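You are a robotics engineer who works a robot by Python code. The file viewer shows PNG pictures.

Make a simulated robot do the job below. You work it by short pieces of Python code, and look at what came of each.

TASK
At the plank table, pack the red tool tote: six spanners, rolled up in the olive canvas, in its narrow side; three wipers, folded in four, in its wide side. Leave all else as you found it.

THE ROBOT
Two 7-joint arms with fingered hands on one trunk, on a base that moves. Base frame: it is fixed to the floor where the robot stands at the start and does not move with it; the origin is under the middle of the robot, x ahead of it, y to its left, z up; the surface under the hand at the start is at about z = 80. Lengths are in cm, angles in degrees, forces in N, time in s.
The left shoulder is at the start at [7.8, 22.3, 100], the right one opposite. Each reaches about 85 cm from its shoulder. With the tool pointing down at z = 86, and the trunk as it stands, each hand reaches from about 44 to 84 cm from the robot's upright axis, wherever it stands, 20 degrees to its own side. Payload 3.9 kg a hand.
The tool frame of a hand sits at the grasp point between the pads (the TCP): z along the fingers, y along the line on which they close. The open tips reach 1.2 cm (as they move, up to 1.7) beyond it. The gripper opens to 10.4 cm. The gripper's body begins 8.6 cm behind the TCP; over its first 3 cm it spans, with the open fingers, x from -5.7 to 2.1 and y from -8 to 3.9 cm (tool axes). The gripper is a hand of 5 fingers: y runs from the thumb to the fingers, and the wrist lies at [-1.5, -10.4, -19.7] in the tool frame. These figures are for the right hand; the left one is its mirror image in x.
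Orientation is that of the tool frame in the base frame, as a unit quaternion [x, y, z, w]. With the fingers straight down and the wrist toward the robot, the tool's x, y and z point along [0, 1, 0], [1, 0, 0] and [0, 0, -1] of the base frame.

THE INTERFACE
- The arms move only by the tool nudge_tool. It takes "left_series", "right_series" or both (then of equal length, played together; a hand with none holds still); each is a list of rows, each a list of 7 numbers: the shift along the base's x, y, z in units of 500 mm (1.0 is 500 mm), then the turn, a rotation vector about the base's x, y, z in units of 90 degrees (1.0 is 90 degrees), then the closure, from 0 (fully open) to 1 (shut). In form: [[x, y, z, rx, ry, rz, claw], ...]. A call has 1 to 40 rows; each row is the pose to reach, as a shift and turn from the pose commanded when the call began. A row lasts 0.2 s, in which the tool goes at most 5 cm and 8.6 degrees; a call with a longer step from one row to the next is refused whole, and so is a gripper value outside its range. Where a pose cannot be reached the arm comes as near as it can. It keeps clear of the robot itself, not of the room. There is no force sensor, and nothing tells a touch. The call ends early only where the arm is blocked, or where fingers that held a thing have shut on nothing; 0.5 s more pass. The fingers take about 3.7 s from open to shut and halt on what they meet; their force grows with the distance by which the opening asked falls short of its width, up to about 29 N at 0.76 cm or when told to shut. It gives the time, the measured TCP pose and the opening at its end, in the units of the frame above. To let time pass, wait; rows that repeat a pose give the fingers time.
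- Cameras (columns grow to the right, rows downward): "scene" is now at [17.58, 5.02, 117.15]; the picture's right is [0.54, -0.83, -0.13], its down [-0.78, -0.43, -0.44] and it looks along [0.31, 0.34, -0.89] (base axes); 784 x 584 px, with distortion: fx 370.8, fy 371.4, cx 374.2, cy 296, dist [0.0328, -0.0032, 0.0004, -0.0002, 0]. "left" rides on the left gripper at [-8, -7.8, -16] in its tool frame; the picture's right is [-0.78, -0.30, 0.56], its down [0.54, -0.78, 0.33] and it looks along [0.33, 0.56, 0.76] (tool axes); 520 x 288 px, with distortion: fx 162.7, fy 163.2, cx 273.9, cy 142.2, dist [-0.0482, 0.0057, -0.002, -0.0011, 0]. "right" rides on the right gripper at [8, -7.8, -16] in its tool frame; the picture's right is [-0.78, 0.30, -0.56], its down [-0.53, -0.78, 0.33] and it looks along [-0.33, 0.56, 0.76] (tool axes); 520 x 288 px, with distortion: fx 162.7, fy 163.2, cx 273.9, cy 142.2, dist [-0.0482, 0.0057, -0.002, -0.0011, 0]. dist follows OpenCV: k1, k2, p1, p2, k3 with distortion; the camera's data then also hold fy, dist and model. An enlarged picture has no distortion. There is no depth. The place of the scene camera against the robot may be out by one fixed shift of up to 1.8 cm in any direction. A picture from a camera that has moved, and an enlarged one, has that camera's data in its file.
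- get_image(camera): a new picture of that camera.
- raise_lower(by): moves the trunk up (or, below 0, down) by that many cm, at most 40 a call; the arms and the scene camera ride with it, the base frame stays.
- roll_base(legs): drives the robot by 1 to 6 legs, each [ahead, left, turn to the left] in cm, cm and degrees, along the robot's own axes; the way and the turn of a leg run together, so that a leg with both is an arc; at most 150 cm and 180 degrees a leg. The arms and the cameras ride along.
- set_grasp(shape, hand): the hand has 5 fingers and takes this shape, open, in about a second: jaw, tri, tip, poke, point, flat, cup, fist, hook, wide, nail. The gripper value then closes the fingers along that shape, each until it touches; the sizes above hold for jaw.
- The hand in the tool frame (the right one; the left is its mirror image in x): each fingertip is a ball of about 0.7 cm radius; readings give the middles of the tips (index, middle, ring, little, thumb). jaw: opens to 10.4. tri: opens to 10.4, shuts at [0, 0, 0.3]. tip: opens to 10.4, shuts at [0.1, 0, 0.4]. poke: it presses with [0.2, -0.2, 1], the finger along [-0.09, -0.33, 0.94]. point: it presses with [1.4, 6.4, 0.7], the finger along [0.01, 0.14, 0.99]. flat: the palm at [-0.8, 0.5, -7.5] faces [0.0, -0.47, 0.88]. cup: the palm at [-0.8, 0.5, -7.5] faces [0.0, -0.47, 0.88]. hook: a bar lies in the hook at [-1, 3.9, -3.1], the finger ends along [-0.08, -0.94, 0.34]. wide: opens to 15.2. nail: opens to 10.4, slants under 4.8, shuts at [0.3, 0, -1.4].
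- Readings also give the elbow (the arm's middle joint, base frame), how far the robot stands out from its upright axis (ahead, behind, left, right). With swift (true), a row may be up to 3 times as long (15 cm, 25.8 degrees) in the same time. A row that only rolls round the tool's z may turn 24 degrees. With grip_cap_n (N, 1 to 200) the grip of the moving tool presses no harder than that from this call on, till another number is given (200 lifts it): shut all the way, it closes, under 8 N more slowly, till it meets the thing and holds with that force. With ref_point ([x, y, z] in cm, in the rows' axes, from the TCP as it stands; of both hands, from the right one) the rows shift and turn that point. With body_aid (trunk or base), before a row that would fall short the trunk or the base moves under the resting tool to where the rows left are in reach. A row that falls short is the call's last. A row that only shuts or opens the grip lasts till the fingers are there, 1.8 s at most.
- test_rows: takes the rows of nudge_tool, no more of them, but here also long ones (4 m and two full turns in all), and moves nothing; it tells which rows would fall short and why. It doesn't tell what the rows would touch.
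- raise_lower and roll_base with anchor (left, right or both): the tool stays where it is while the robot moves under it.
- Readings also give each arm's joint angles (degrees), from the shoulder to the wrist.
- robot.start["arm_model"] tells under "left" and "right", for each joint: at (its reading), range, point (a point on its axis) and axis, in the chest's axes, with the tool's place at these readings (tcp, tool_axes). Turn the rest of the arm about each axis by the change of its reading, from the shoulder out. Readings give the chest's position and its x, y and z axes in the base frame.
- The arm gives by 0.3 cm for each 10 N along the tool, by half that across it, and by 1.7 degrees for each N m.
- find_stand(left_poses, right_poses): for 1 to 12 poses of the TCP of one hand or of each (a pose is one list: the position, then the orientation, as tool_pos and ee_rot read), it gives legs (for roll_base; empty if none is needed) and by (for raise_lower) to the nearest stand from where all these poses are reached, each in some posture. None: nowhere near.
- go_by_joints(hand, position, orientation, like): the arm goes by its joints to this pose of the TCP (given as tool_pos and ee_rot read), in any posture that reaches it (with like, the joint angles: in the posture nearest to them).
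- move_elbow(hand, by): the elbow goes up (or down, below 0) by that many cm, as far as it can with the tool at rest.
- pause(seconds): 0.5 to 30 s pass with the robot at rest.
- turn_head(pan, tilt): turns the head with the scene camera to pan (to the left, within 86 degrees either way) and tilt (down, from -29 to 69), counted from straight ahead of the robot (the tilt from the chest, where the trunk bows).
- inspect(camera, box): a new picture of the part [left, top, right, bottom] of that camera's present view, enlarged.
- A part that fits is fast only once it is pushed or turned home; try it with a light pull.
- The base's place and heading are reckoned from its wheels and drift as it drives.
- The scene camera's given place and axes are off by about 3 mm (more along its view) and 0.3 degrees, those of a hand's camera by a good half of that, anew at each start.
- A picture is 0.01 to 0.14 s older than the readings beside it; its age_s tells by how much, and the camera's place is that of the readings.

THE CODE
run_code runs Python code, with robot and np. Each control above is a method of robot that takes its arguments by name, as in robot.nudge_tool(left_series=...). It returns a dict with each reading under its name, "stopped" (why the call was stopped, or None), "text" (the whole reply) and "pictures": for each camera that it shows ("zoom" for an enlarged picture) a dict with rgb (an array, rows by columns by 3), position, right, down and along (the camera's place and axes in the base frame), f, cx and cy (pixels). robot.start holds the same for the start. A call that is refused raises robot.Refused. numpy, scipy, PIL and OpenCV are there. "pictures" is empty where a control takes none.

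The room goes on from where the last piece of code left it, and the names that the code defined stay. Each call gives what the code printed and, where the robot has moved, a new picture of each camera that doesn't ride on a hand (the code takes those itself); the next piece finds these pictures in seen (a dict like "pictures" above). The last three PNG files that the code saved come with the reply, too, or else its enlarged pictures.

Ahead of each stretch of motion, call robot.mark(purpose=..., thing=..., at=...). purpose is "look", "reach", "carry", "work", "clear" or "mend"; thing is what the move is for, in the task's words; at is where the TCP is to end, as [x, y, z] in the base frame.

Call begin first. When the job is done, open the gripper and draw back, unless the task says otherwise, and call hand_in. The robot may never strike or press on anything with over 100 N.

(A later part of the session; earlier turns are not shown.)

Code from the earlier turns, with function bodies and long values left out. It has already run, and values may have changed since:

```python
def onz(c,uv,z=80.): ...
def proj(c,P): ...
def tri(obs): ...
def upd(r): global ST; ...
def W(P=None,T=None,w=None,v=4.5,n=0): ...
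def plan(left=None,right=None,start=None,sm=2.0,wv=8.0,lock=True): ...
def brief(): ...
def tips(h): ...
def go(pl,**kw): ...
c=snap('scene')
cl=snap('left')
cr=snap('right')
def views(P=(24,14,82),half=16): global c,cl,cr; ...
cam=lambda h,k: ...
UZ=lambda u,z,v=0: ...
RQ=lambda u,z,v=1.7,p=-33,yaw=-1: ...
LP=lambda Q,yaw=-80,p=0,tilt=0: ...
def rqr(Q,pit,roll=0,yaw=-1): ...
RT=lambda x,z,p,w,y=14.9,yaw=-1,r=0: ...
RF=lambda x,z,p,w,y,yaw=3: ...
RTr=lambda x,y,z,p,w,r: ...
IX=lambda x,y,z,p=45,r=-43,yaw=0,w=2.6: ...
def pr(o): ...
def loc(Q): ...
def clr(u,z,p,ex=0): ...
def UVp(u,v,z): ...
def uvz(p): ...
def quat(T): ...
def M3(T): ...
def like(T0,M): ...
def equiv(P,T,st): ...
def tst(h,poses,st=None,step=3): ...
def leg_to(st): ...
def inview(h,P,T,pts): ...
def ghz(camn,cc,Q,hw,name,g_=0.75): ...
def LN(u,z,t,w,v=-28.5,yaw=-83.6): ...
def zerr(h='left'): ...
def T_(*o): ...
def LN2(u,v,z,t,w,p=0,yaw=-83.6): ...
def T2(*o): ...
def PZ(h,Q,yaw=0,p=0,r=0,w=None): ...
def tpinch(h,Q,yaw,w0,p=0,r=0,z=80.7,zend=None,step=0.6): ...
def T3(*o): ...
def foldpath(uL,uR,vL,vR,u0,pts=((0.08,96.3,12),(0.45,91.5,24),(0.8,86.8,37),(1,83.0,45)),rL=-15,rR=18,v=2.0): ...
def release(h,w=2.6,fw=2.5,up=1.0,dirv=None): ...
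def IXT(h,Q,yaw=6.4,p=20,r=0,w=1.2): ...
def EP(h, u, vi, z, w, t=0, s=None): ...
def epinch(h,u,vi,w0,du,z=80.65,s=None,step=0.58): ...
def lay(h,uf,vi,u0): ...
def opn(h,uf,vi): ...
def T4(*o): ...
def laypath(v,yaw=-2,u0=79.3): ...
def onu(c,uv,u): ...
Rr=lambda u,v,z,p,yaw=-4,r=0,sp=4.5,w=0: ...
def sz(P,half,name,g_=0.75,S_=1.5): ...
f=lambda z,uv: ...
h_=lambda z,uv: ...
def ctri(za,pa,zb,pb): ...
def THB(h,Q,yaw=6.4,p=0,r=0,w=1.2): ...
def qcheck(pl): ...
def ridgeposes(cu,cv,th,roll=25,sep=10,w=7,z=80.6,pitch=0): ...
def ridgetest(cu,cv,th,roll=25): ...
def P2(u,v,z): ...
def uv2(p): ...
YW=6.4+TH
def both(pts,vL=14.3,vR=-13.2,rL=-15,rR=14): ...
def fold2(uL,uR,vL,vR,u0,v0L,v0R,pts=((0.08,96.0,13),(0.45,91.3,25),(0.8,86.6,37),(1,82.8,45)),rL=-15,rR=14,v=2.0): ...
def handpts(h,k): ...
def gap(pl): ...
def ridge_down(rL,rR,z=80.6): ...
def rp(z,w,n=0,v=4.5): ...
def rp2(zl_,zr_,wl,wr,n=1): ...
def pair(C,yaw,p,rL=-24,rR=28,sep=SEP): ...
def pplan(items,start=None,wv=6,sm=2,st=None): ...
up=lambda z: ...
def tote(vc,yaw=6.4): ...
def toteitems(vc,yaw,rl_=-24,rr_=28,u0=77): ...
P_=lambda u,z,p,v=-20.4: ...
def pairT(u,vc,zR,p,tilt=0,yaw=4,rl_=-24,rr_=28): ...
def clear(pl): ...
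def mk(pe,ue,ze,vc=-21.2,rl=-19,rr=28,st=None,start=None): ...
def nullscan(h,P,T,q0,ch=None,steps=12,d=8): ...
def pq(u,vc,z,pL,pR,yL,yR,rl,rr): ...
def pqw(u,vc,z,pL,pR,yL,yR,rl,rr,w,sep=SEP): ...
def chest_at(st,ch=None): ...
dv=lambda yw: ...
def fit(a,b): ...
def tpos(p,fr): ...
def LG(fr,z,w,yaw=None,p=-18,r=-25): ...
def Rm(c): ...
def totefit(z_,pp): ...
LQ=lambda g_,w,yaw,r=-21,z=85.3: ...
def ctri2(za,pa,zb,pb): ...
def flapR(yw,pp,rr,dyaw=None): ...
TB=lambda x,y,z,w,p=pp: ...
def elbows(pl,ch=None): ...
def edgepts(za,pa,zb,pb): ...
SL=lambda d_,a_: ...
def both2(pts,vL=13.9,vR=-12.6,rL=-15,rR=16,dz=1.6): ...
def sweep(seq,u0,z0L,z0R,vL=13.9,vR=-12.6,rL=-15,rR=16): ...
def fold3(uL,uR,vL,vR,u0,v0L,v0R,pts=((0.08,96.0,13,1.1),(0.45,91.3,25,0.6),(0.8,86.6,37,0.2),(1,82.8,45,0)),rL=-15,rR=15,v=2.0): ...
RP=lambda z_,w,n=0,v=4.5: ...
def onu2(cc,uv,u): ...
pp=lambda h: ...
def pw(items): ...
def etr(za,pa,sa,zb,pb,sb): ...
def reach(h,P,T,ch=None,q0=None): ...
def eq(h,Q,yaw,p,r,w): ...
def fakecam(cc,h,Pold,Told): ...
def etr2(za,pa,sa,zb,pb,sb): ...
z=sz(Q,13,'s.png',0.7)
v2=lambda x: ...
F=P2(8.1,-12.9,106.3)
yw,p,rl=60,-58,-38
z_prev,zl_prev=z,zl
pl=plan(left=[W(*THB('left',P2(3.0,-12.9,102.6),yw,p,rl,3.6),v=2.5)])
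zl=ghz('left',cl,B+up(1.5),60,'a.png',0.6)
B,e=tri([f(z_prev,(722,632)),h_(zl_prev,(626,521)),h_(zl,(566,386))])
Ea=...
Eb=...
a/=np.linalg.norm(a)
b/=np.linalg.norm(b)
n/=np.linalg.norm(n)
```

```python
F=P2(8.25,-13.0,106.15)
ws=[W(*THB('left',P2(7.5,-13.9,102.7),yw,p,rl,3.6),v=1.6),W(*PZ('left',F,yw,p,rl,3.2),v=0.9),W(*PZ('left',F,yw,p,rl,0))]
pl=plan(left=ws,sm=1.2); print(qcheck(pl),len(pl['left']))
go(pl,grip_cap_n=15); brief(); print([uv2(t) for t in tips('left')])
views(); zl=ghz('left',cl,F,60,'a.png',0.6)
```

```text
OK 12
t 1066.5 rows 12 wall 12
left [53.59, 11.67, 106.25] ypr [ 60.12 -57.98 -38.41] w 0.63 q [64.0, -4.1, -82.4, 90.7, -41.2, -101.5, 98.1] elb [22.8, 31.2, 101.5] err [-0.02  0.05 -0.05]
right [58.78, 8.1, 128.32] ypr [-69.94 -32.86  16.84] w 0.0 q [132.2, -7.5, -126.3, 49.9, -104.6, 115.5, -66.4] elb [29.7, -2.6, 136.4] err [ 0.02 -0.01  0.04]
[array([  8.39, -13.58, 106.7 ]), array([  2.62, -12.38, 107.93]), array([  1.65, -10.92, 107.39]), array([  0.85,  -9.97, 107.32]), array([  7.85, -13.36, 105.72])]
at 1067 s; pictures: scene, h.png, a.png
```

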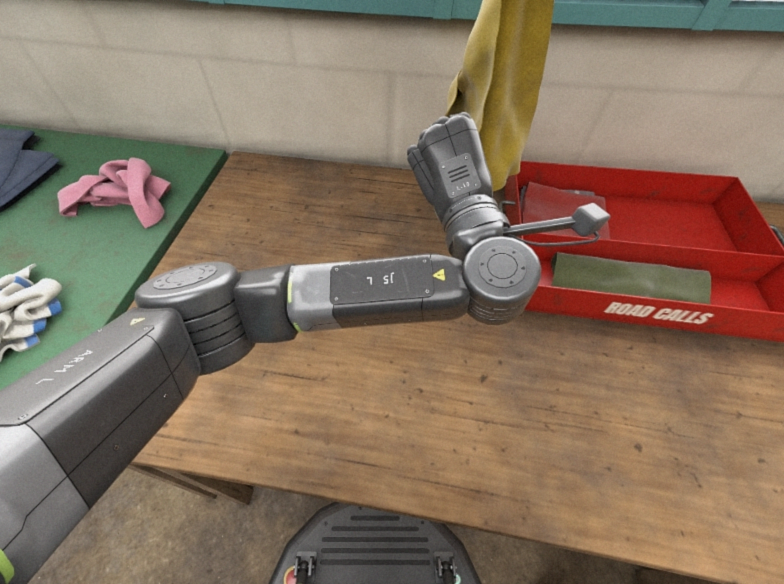

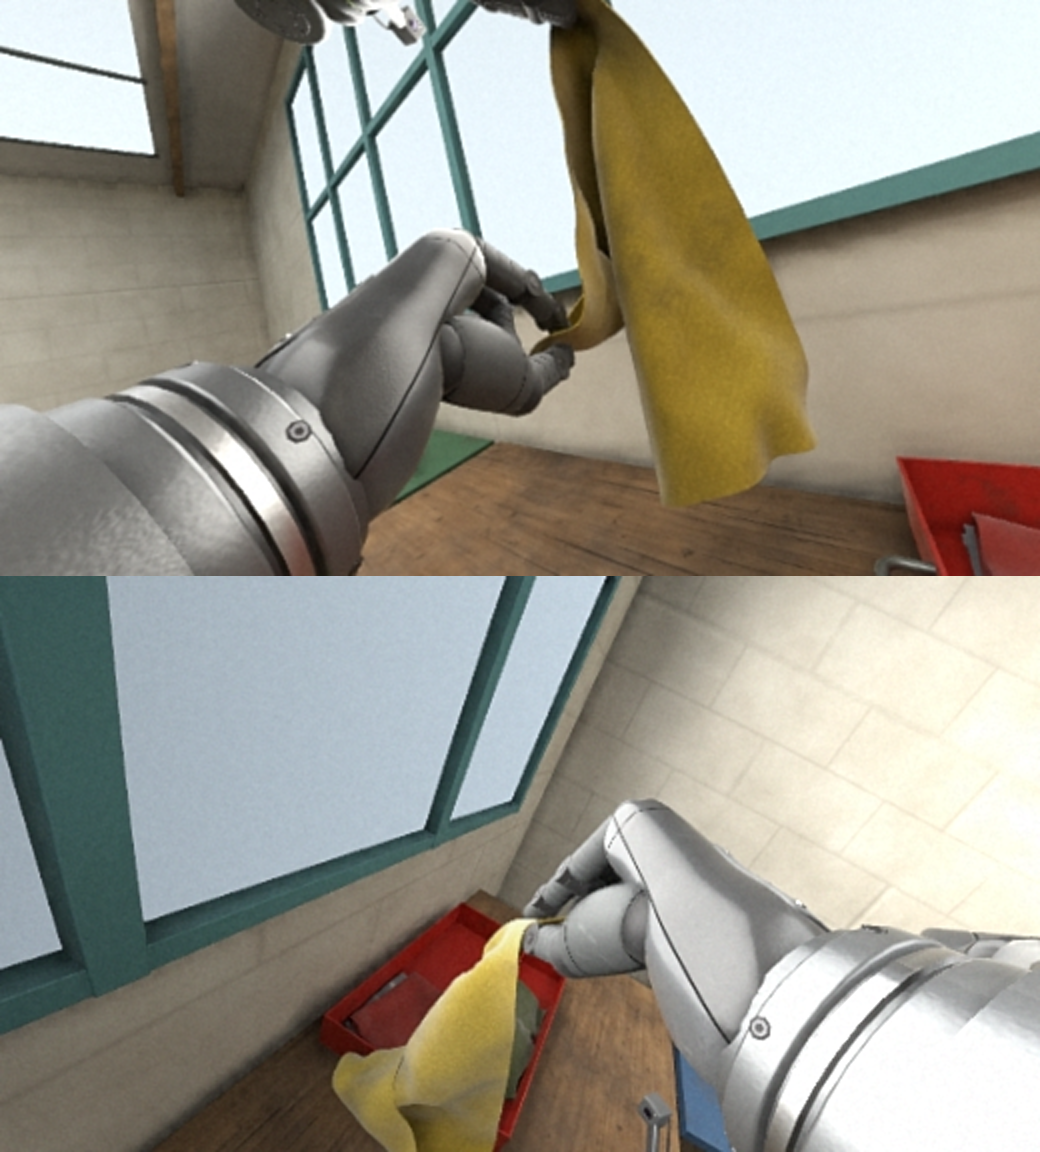

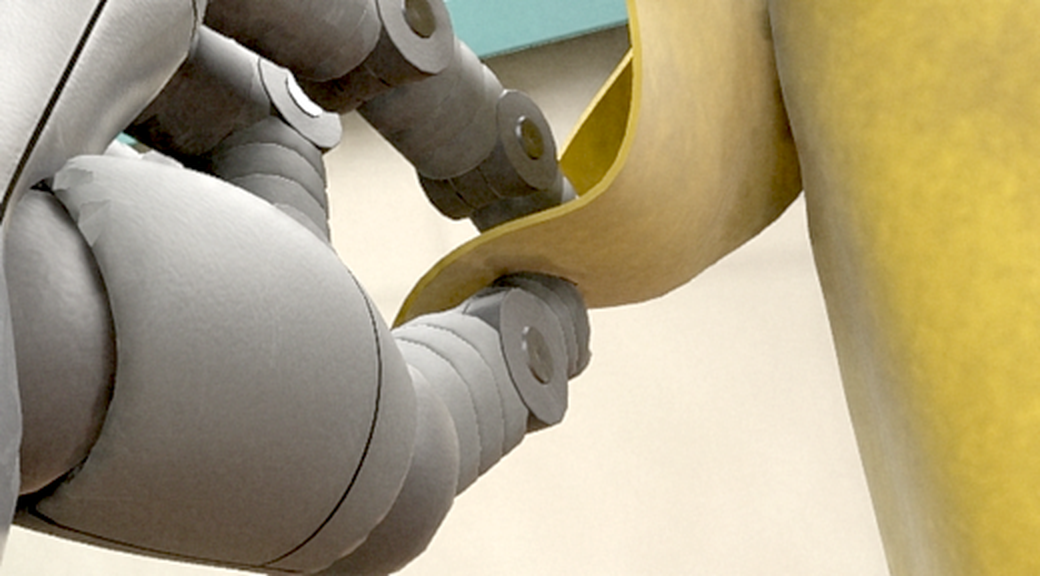

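```python
R=[W(*PZ('right',P2(12.3,-17,124),-45,-28,14,0),v=2.2),W(*PZ('right',P2(12.7,-14.5,119),-14,-20,12,0),v=2.2),W(*PZ('right',P2(13,-12,115),YW,-10,10,0),v=2.2)]
L=[W(*PZ('left',P2(9,-4,107),47,-44,-31,0),v=2.2),W(*PZ('left',P2(11,5,110),31,-27,-23,0),v=2.2),W(*PZ('left',P2(13,11.3,114.5),YW,-10,-15,0),v=2.2)]
pl=plan(left=L,right=R,wv=6,sm=3)
print(len(pl['left']),qcheck(pl),elbows(pl),min(gap(pl)))
print([round(float(np.linalg.norm(a[0]-b[0])),1) for a,b in zip(pl['left'],pl['right'])])
robot.mark(purpose='work',thing='yellow wiper',at=list(map(float,P2(13,0,115))))
go(pl); upd(robot.pause(seconds=1.5)); brief()
Q=P2(13,0,100)
views(); z=sz(Q,26,'s.png',0.7)
```

```text
18 OK {'left': ([22.0, 35.0, 101.0], [81, 33, -45, 92, 54, -86, 47], np.float64(0.0)), 'right': ([34.0, -22.0, 134.0], [129, 29, -115, 90, -97, 54, -109], np.float64(0.0))} 5.1
[22.7, 22.4, 22.0, 21.7, 21.5, 21.4, 21.2, 21.0, 21.0, 21.2, 21.4, 21.6, 21.8, 22.1, 22.6, 23.0, 23.3, 23.5]
t 1071.3 rows 18 wall 18
left [51.47, 36.54, 114.83] ypr [ 16.67  -9.97 -15.47] w 0.55 q [81.9, 33.7, -45.9, 92.8, 54.5, -85.4, 47.9] elb [15.7, 51.3, 113.1] err [-0.06  0.1  -0.  ]
right [58.14, 13.95, 115.41] ypr [ 16.4  -10.24   9.97] w 0.0 q [122.6, 31.4, -104.9, 90.6, -102.9, 59.9, -110.6] elb [35.6, -23.1, 131.0] err [-0.01  0.01  0.07]
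at 1073 s; pictures: scene, h.png, s.png
```

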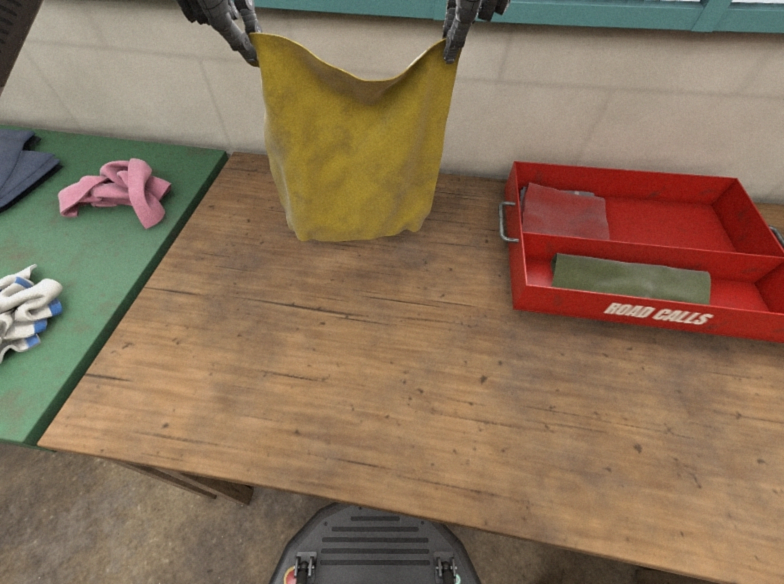

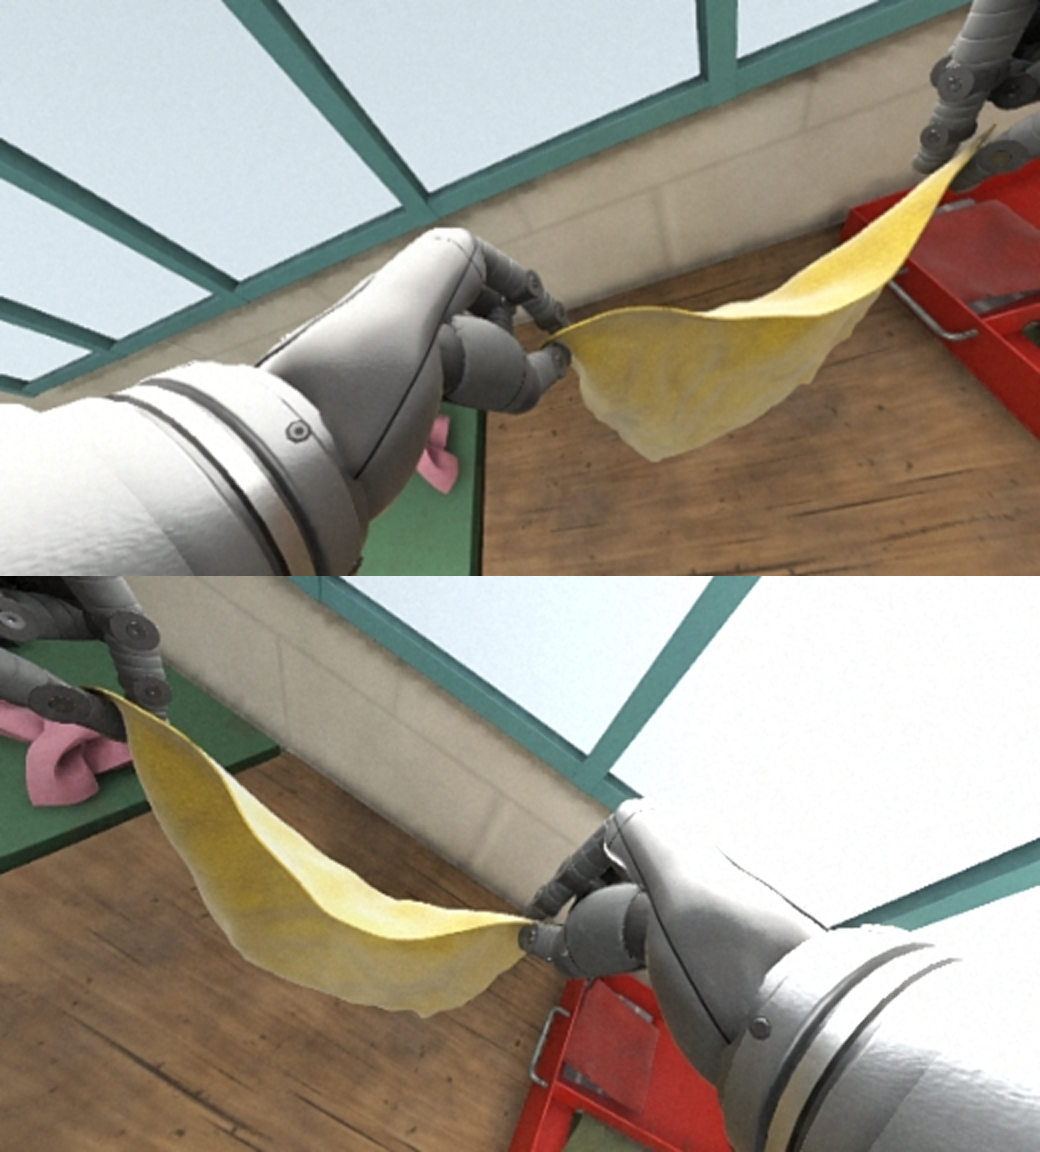

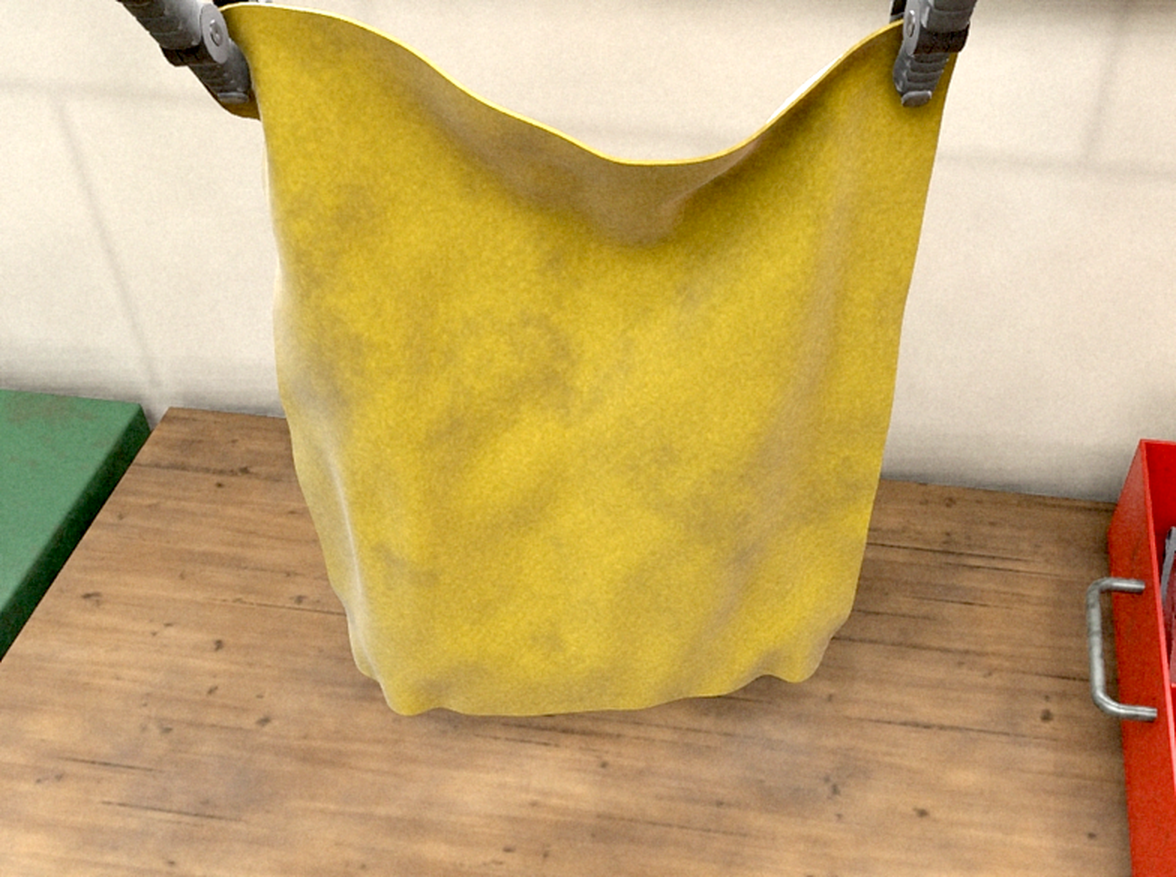

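```python
rp=[(95,689),(120,700),(160,722),(200,752),(230,790),(262,843),(300,885),(330,915),(365,935),(400,938),(450,932),(490,924),(525,919)]
rp=[(x,y-576) for x,y in rp]
E=etr2(z,[(240,8),(320,14),(400,45),(470,95),(545,125),(620,160),(700,160),(760,132),(830,75),(880,30)],1.5,cr,rp,2)
print('len',np.linalg.norm(np.diff(E,axis=0),axis=1).sum(),'chord',np.linalg.norm(E[0]-E[-1]),uv2(pp('left')),uv2(pp('right')))
zl=ghz('left',cl,P2(13,0,88),70,'a.png',0.6); zr=ghz('right',cr,P2(13,0,88),70,'b.png',0.6); z2=sz(P2(13,0,88),17,'s.png',0.7)
```

```text
(240, 8) [ 12.33  10.81 116.6 ] 0.0 [111. 120.]
(320, 14) [ 12.32   8.18 116.43] 0.0 [170. 153.]
(400, 45) [ 11.77   5.55 115.72] 0.01 [218. 199.]
(470, 95) [ 10.73   3.23 114.61] 0.02 [252. 251.]
(545, 125) [  9.69   0.7  114.13] 0.01 [287. 295.]
(620, 160) [  8.99  -1.81 113.34] 0.01 [327. 336.]
(700, 160) [  8.93  -4.51 113.37] 0.0 [377. 360.]
(760, 132) [  9.8   -6.54 113.87] 0.01 [424. 359.]
(830, 75) [ 10.9   -8.83 115.17] 0.0 [477. 351.]
(880, 30) [ 11.56 -10.4  116.25] 0.0 [514. 345.]
len 23.51931727204782 chord 21.217692739941278 [ 13.   11.3 114.5] [ 13. -12. 115.]
at 1074 s; pictures: a.png, b.png, s.png
```

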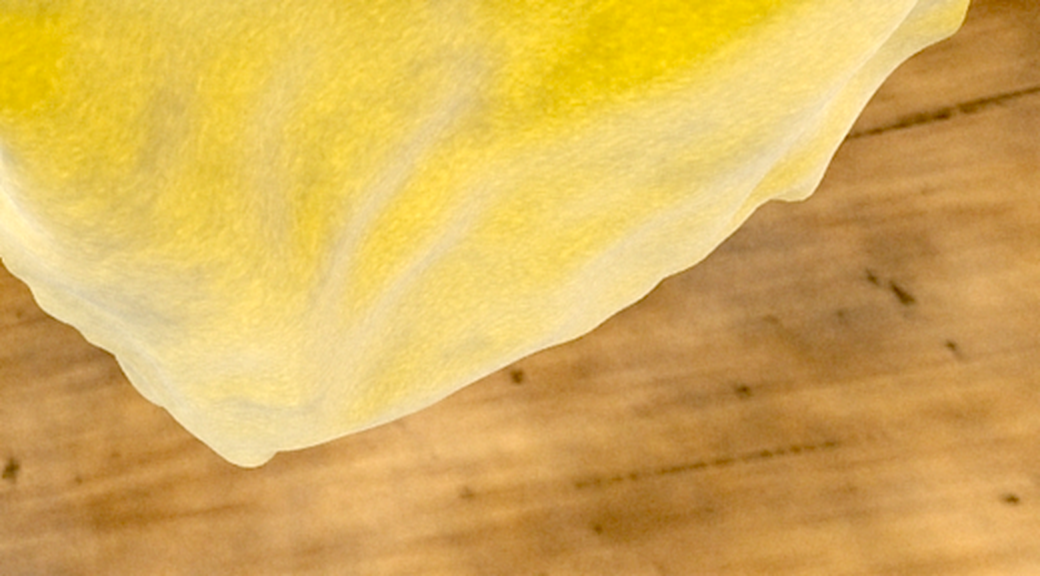

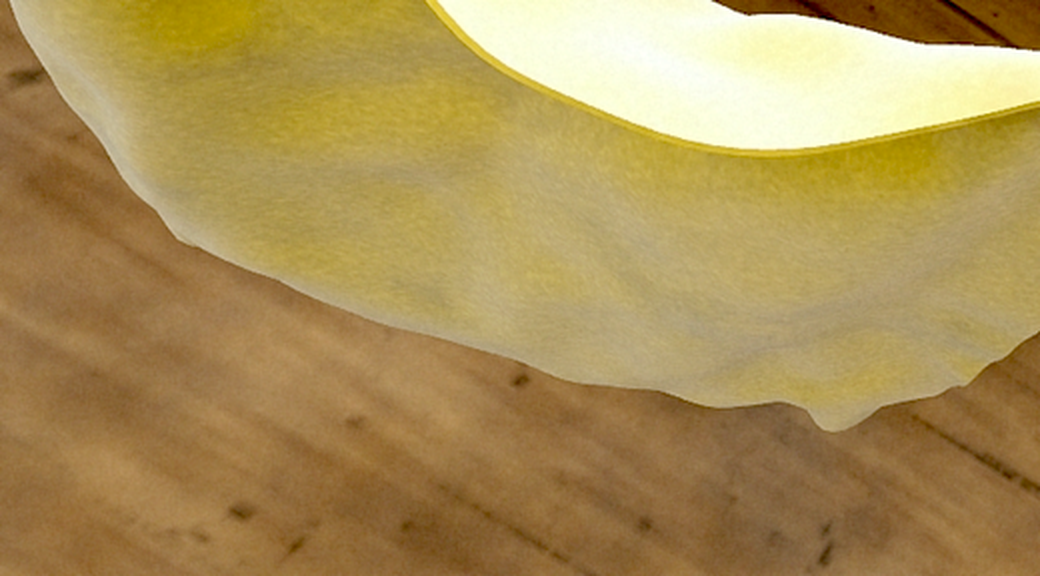

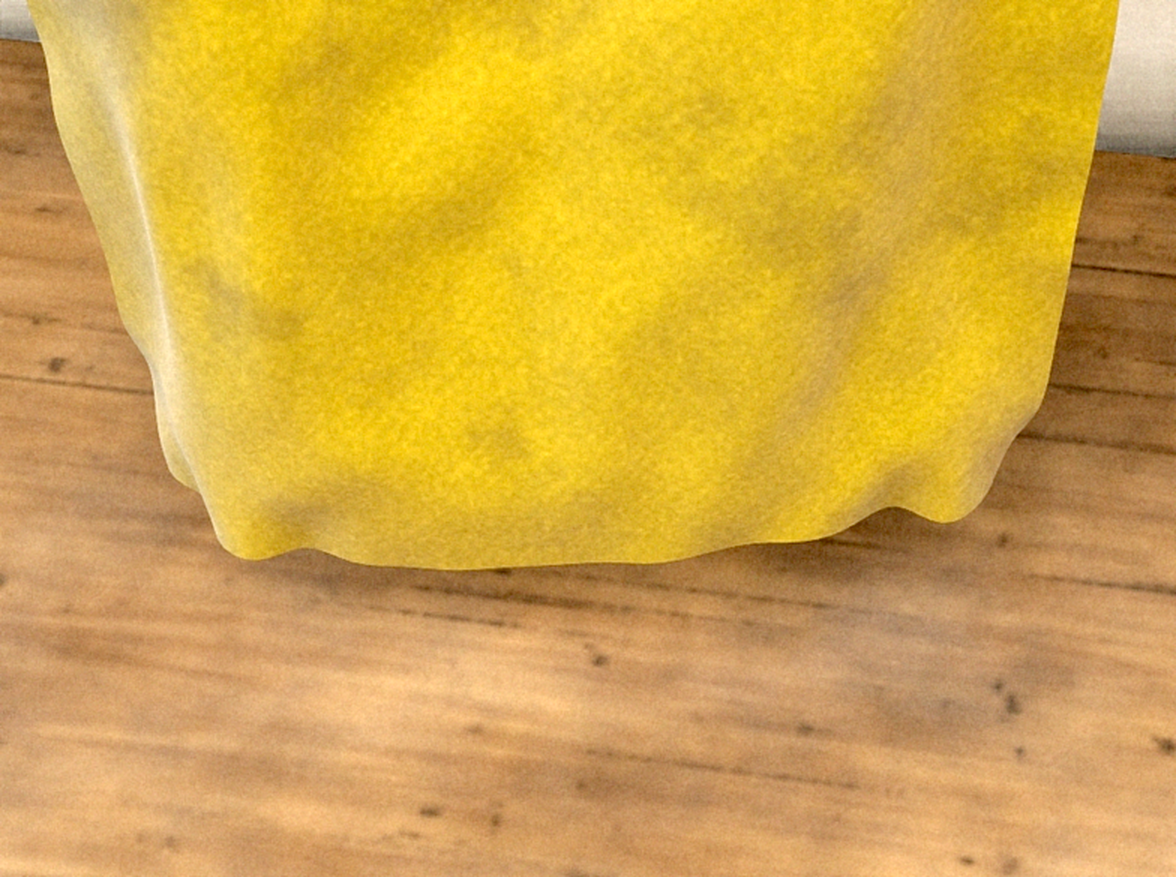

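```python
for nm,o in dict(BL=[f(z2,(248,560)),h_(zl,(250,466)),h_(zr,(192,245))],BR=[f(z2,(948,522)),h_(zr,(835,430)),h_(zl,(805,200))],BR2=[f(z2,(1040,405)),h_(zr,(965,385))],BL2=[f(z2,(185,487)),h_(zl,(160,405))]).items():
    P,e=tri(o); print(nm,uv2(P),np.round(e,2))
print(uv2(np.array(c['position'])),uv2(np.array(cl['position'])),uv2(np.array(cr['position'])))
```

```text
BL [11.1  10.05 84.74] [0.15 0.08 0.23]
BR [ 12.69 -10.63  84.9 ] [0.12 0.2  0.14]
BR2 [ 14.98 -13.65  87.56] [0.52 0.52]
BL2 [13.82 12.29 85.18] [0.05 0.05]
[-36.8   -3.5  134.25] [  2.22   8.08 130.75] [  2.11  -7.04 131.07]
at 1074 s; pictures: none, as the robot has not moved
```

```python
vL,vR=12.9,-12.5
pl=plan(left=[W(*PZ('left',P2(13,vL,113.2),YW,0,-13,0),v=1.0)],right=[W(*PZ('right',P2(13,vR,113.6),YW,0,11,0),v=1.0)],wv=3,sm=3)
print(len(pl['left']),qcheck(pl))
go(pl,grip_cap_n=15); upd(robot.pause(seconds=1.0)); brief()
views(); z=sz(P2(13,0,98),27,'s.png',0.7)
```

```text
7 OK
t 1075.5 rows 7 wall 9
left [51.12, 38.04, 113.49] ypr [ 16.53   0.03 -13.21] w 0.55 q [85.0, 31.3, -47.0, 83.3, 59.6, -91.8, 43.0] elb [16.9, 50.4, 114.5] err [-0.01  0.06 -0.05]
right [58.35, 13.51, 114.03] ypr [16.59  0.06 10.84] w 0.0 q [119.8, 29.1, -102.8, 81.6, -91.2, 64.4, -120.7] elb [36.4, -21.6, 130.1] err [0.   0.04 0.09]
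at 1077 s; pictures: scene, h.png, s.png
```

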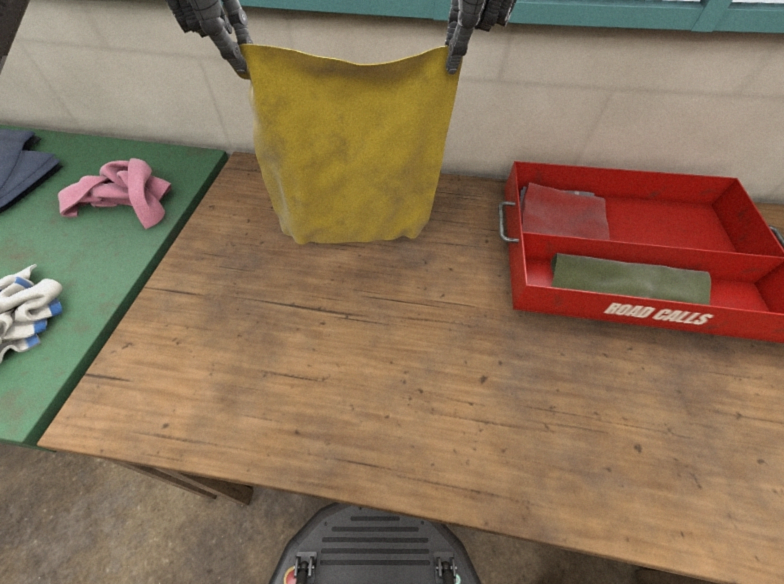

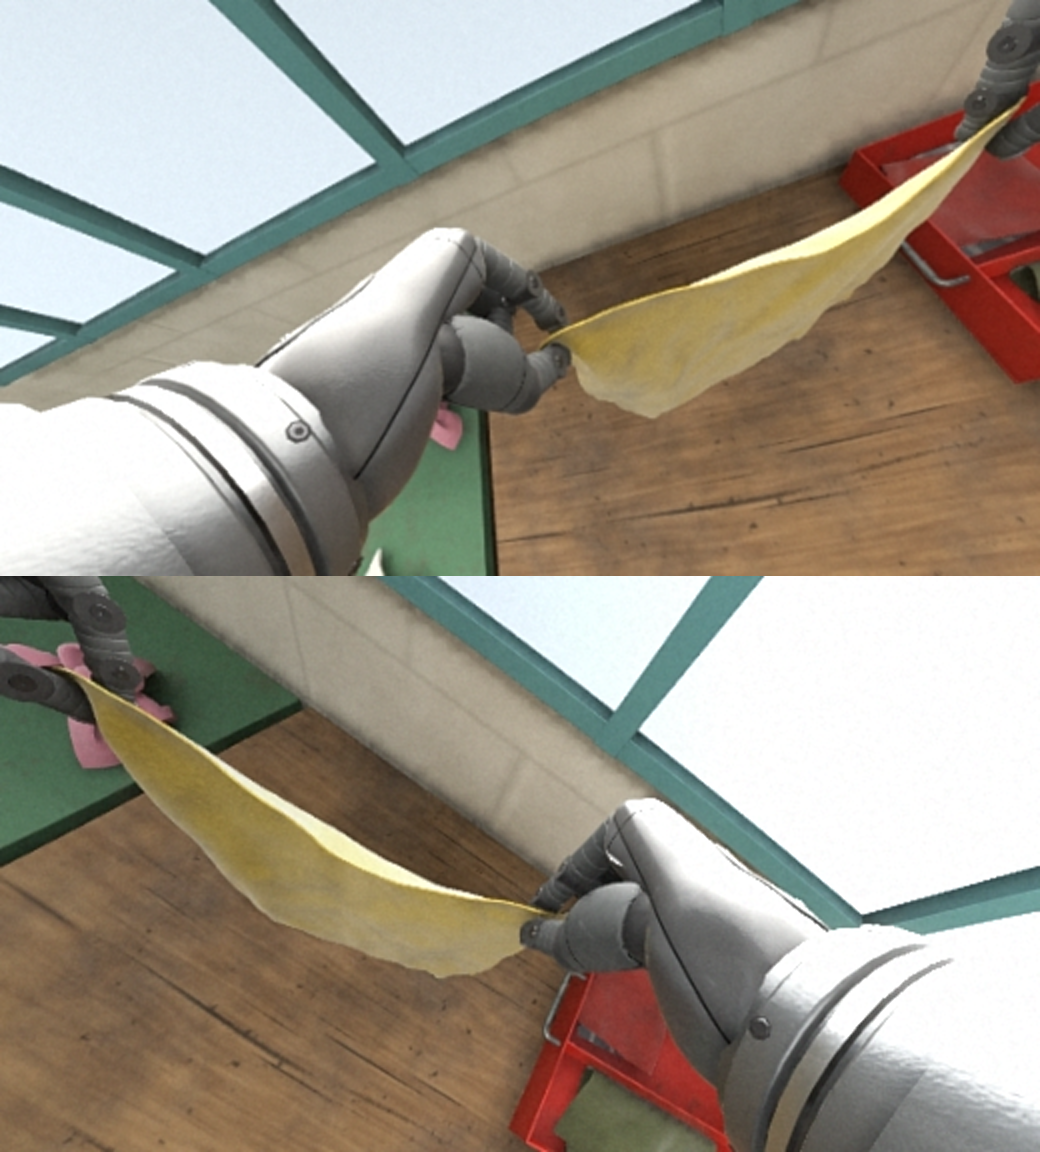

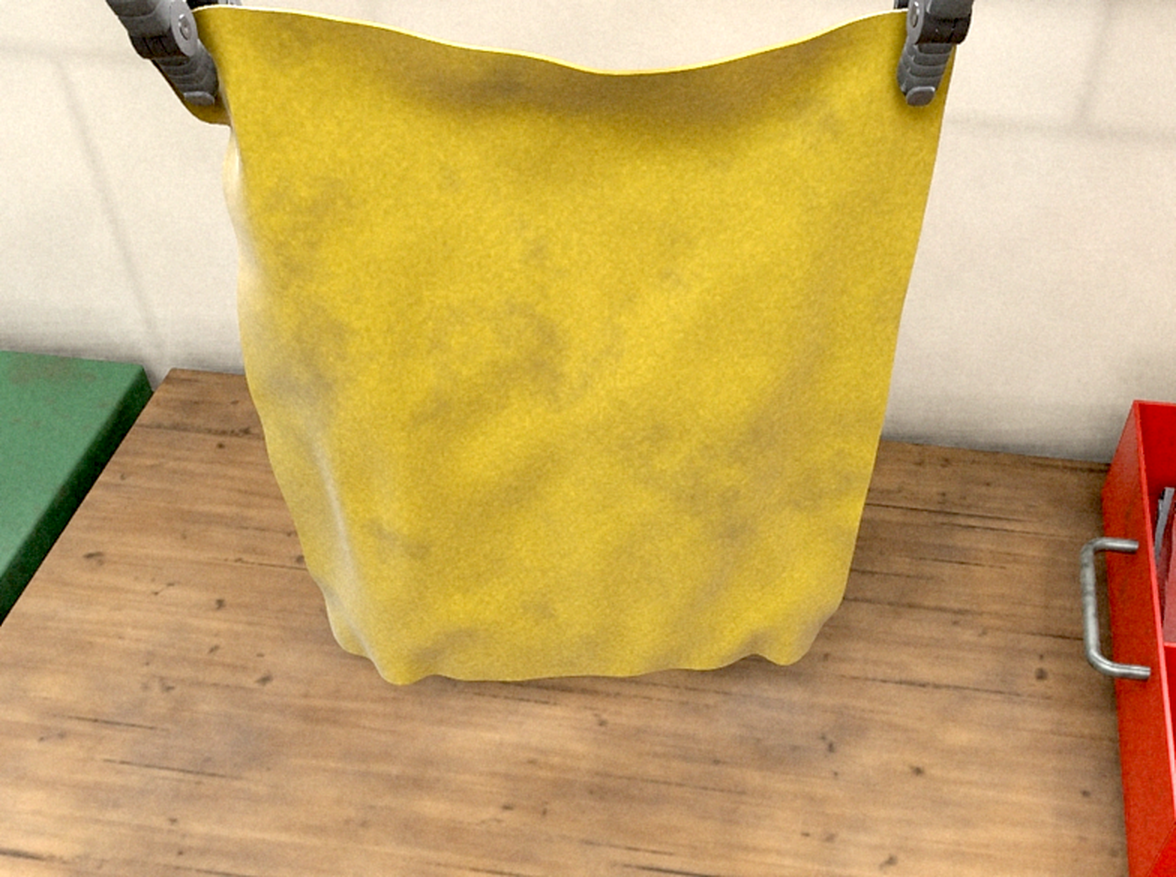

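```python
seq=[(-4.5,-2.3,-2.3,1),(-10.5,-6.0,-6.0,4),(-15.5,-9.4,-9.4,6.5),(-18.2,-11.7,-11.7,8.5),(-18.9,-12.7,-12.7,9),(-18.9,-12.7,-12.7,9)]
pl=sweep(seq,13,113.2,113.6,vL,vR,-13,11)
print(qcheck(pl),elbows(pl))
robot.mark(purpose='work',thing='yellow wiper',at=list(map(float,P2(-5.9,0,100.5))))
go(pl,swift=True); brief()
views(); z=sz(P2(2,0,86),24,'s.png',0.7)
```

```text
OK {'left': ([6.0, 56.0, 107.0], [62, 50, -44, 127, 65, -96, 66], np.float64(0.0)), 'right': ([35.0, -29.0, 127.0], [119, 42, -110, 125, -103, 65, -88], np.float64(0.0))}
t 1078.5 rows 6 wall 8
left [32.98, 32.79, 100.85] ypr [ 16.27   9.01 -13.36] w 0.55 q [63.3, 50.9, -45.5, 126.8, 65.8, -94.7, 66.8] elb [5.7, 56.2, 107.4] err [-0.07  0.14  0.01]
right [40.27, 8.21, 101.28] ypr [16.41  8.79 10.98] w 0.0 q [119.3, 42.1, -110.1, 125.1, -103.2, 65.1, -87.9] elb [35.1, -28.7, 127.7] err [0.   0.06 0.04]
at 1079 s; pictures: scene, h.png, s.png
```

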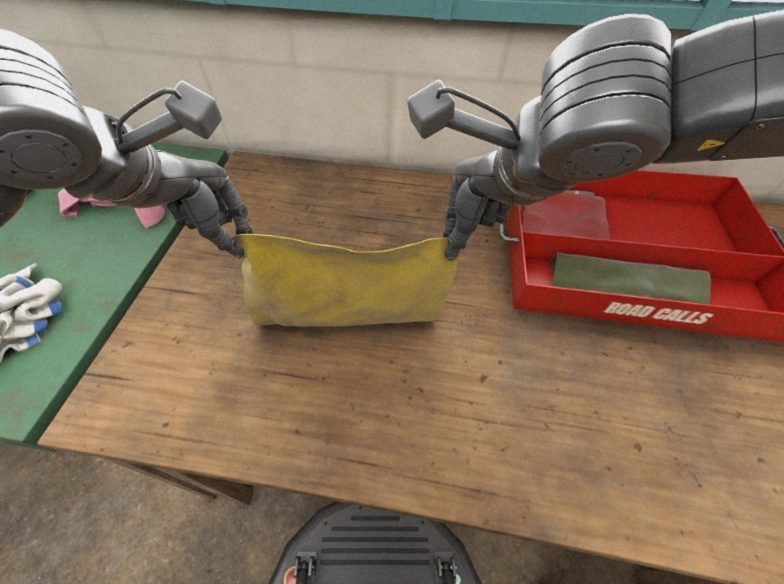

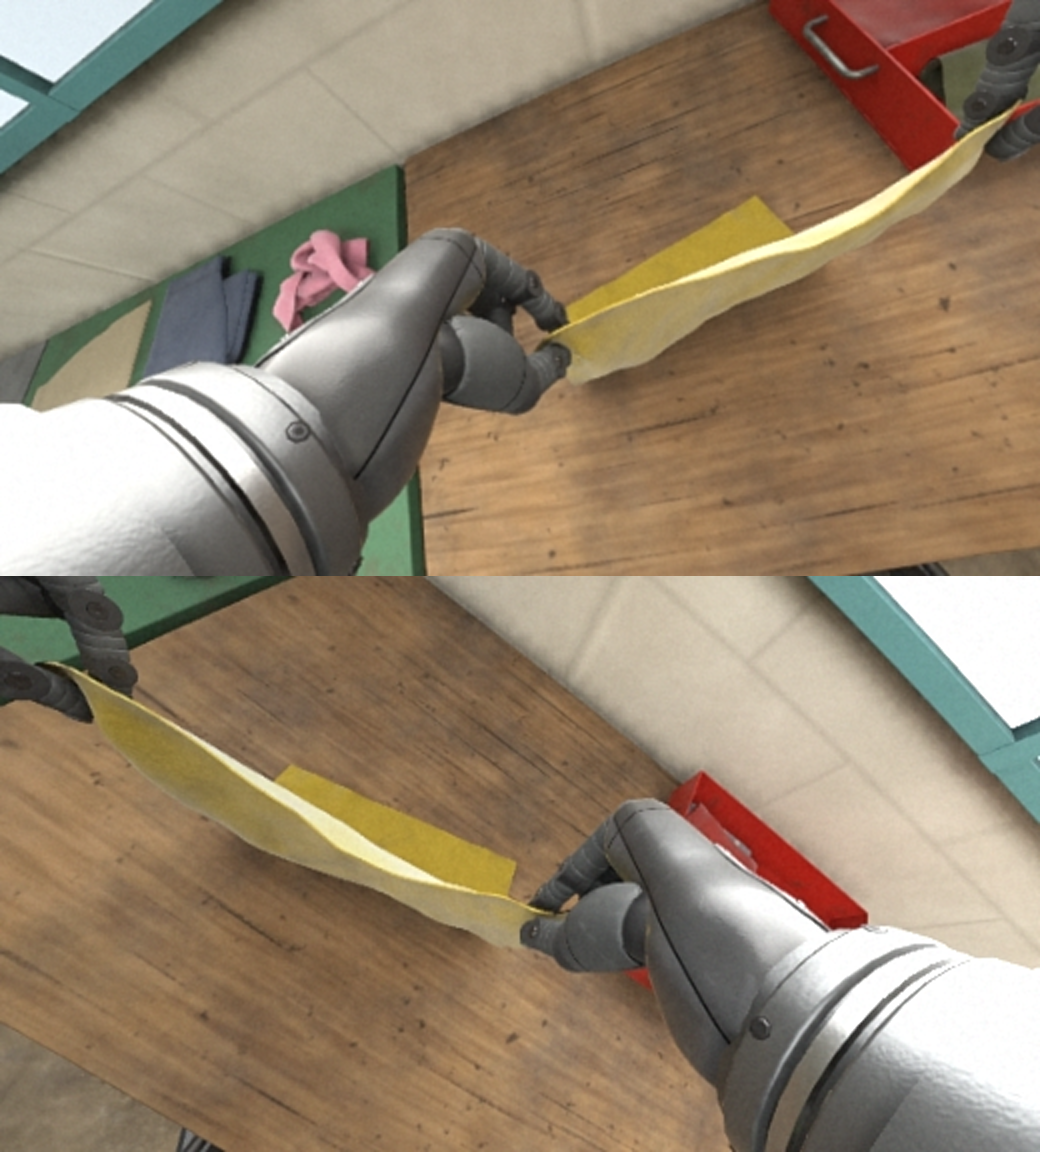

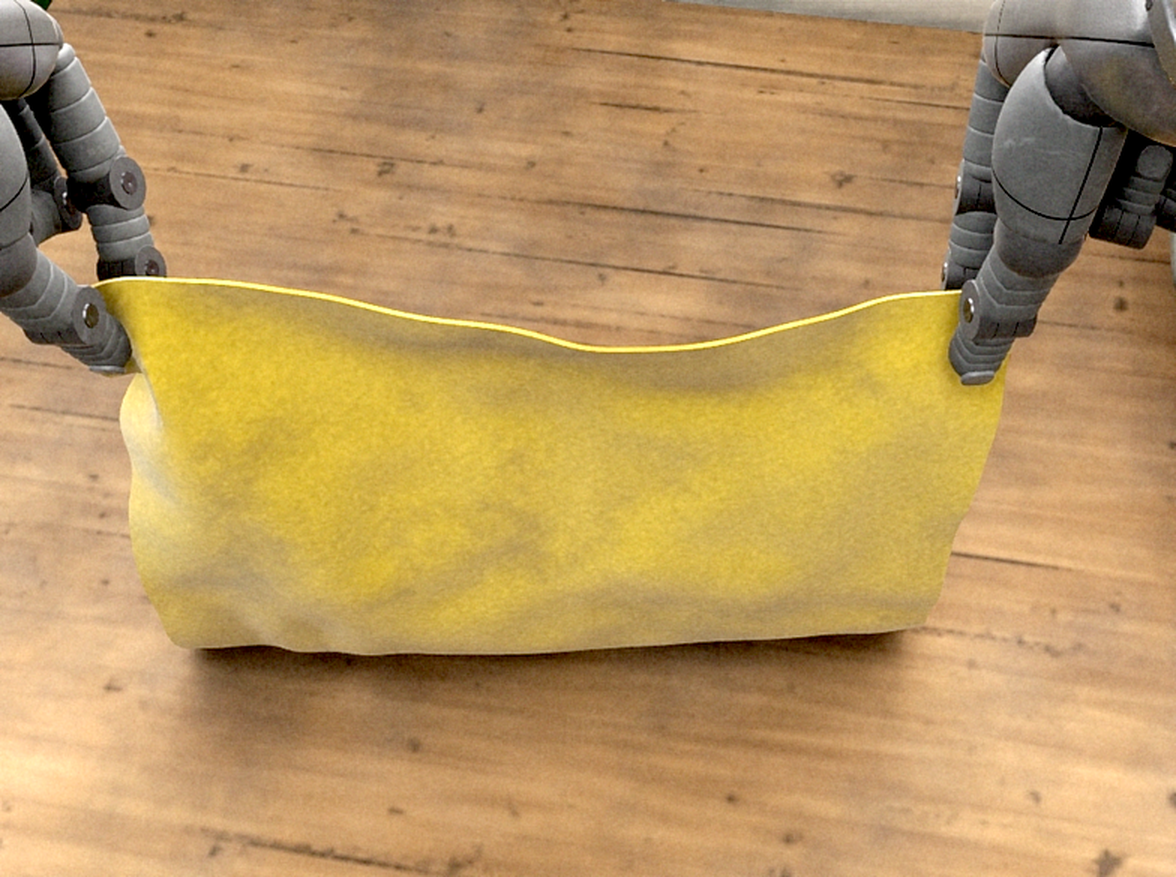

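```python
zl=ghz('left',cl,P2(6,-2,80),75,'a.png',0.6); zr=ghz('right',cr,P2(6,1,80),80,'b.png',0.6)
zz=sz(pp('left')-up(2),5,'s.png',0.7)
```

```text
at 1079 s; pictures: a.png, b.png, s.png
```

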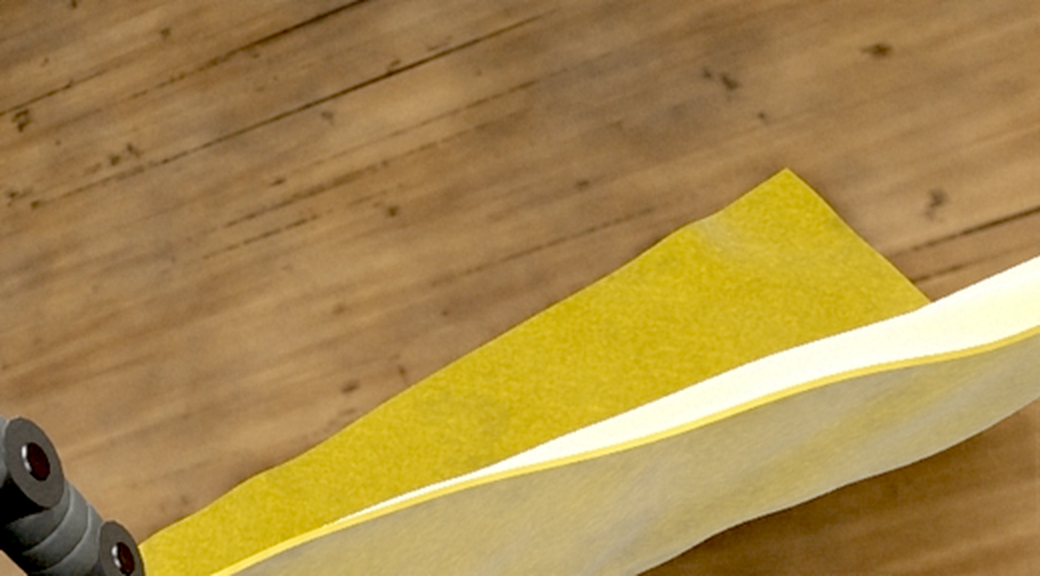

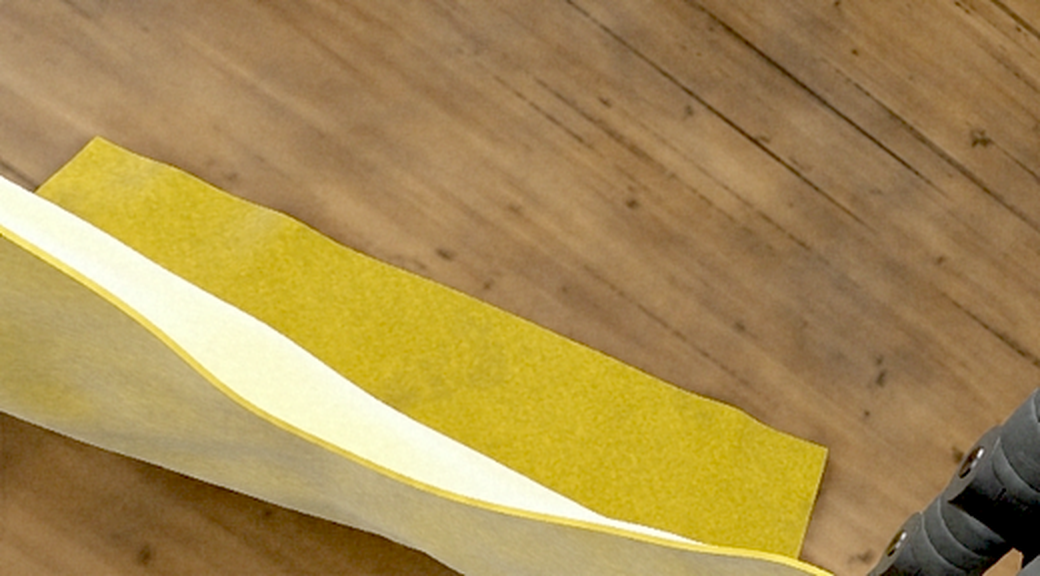

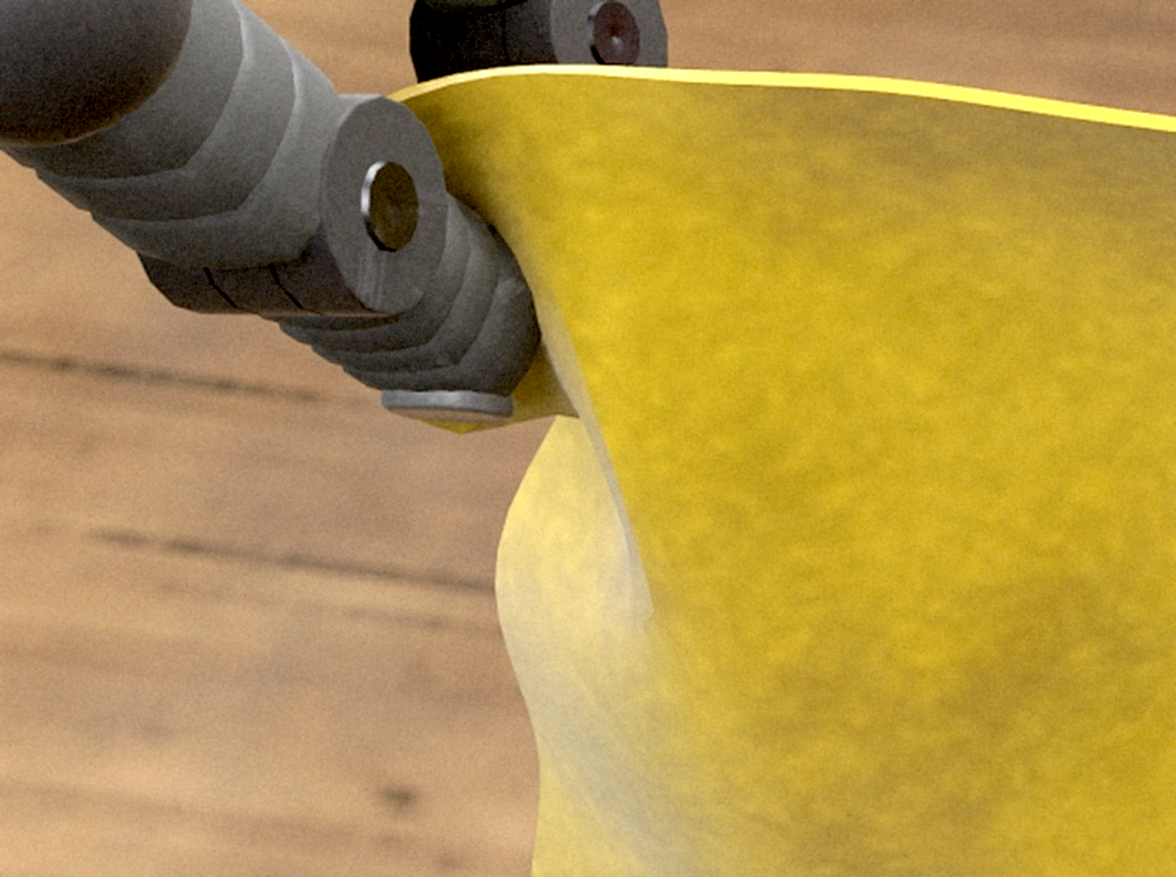

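```python
P,e=tri([h_(zl,(786,168)),h_(zr,(827,449))]); print('FR',uv2(P),np.round(e,2),uv2(onz(zl,(786/2,168/2),80)),uv2(onz(zr,(827/2,449/2),80)))
print('FL',uv2(onz(zr,(98/2,137/2),80)),'left edge',uv2(onz(zr,(38/2,190/2),80)),'right edge',uv2(onz(zr,(798/2,556/2),80)),uv2(onz(zl,(930/2,300/2),80)))
print('far edge by left cam',uv2(onz(zl,(145/2,542/2),80)),uv2(onz(zl,(450/2,365/2),80)))
print(uv2(pp('left')),uv2(pp('right')),[uv2(t) for t in tips('left')[[0,4]]],[uv2(t) for t in tips('right')[[0,4]]])
za=ghz('left',cl,pp('right'),44,'a.png',0.6); zb=ghz('right',cr,pp('left'),44,'b.png',0.6); zz2=sz(pp('right')-up(1),5,'s.png',0.7)
```

```text
FR [  5.45 -12.08  80.62] [0.05 0.05] [  5.65 -12.41  80.  ] [  5.76 -12.15  80.  ]
FL [ 3.46 16.53 80.  ] left edge [ 0.7 16.7 80. ] right edge [  1.02 -12.94  80.  ] [ -0.93 -13.1   80.  ]
far edge by left cam [ 3.54 14.31 80.  ] [ 4.55  1.11 80.  ]
[ -5.9  12.9 100.5] [ -5.9 -12.5 100.9] [array([ -5.56,  12.29, 100.76]), array([ -6.33,  13.  , 100.91])] [array([ -5.32, -12.26, 100.72]), array([ -6.57, -12.56, 100.93])]
at 1079 s; pictures: a.png, b.png, s.png
```

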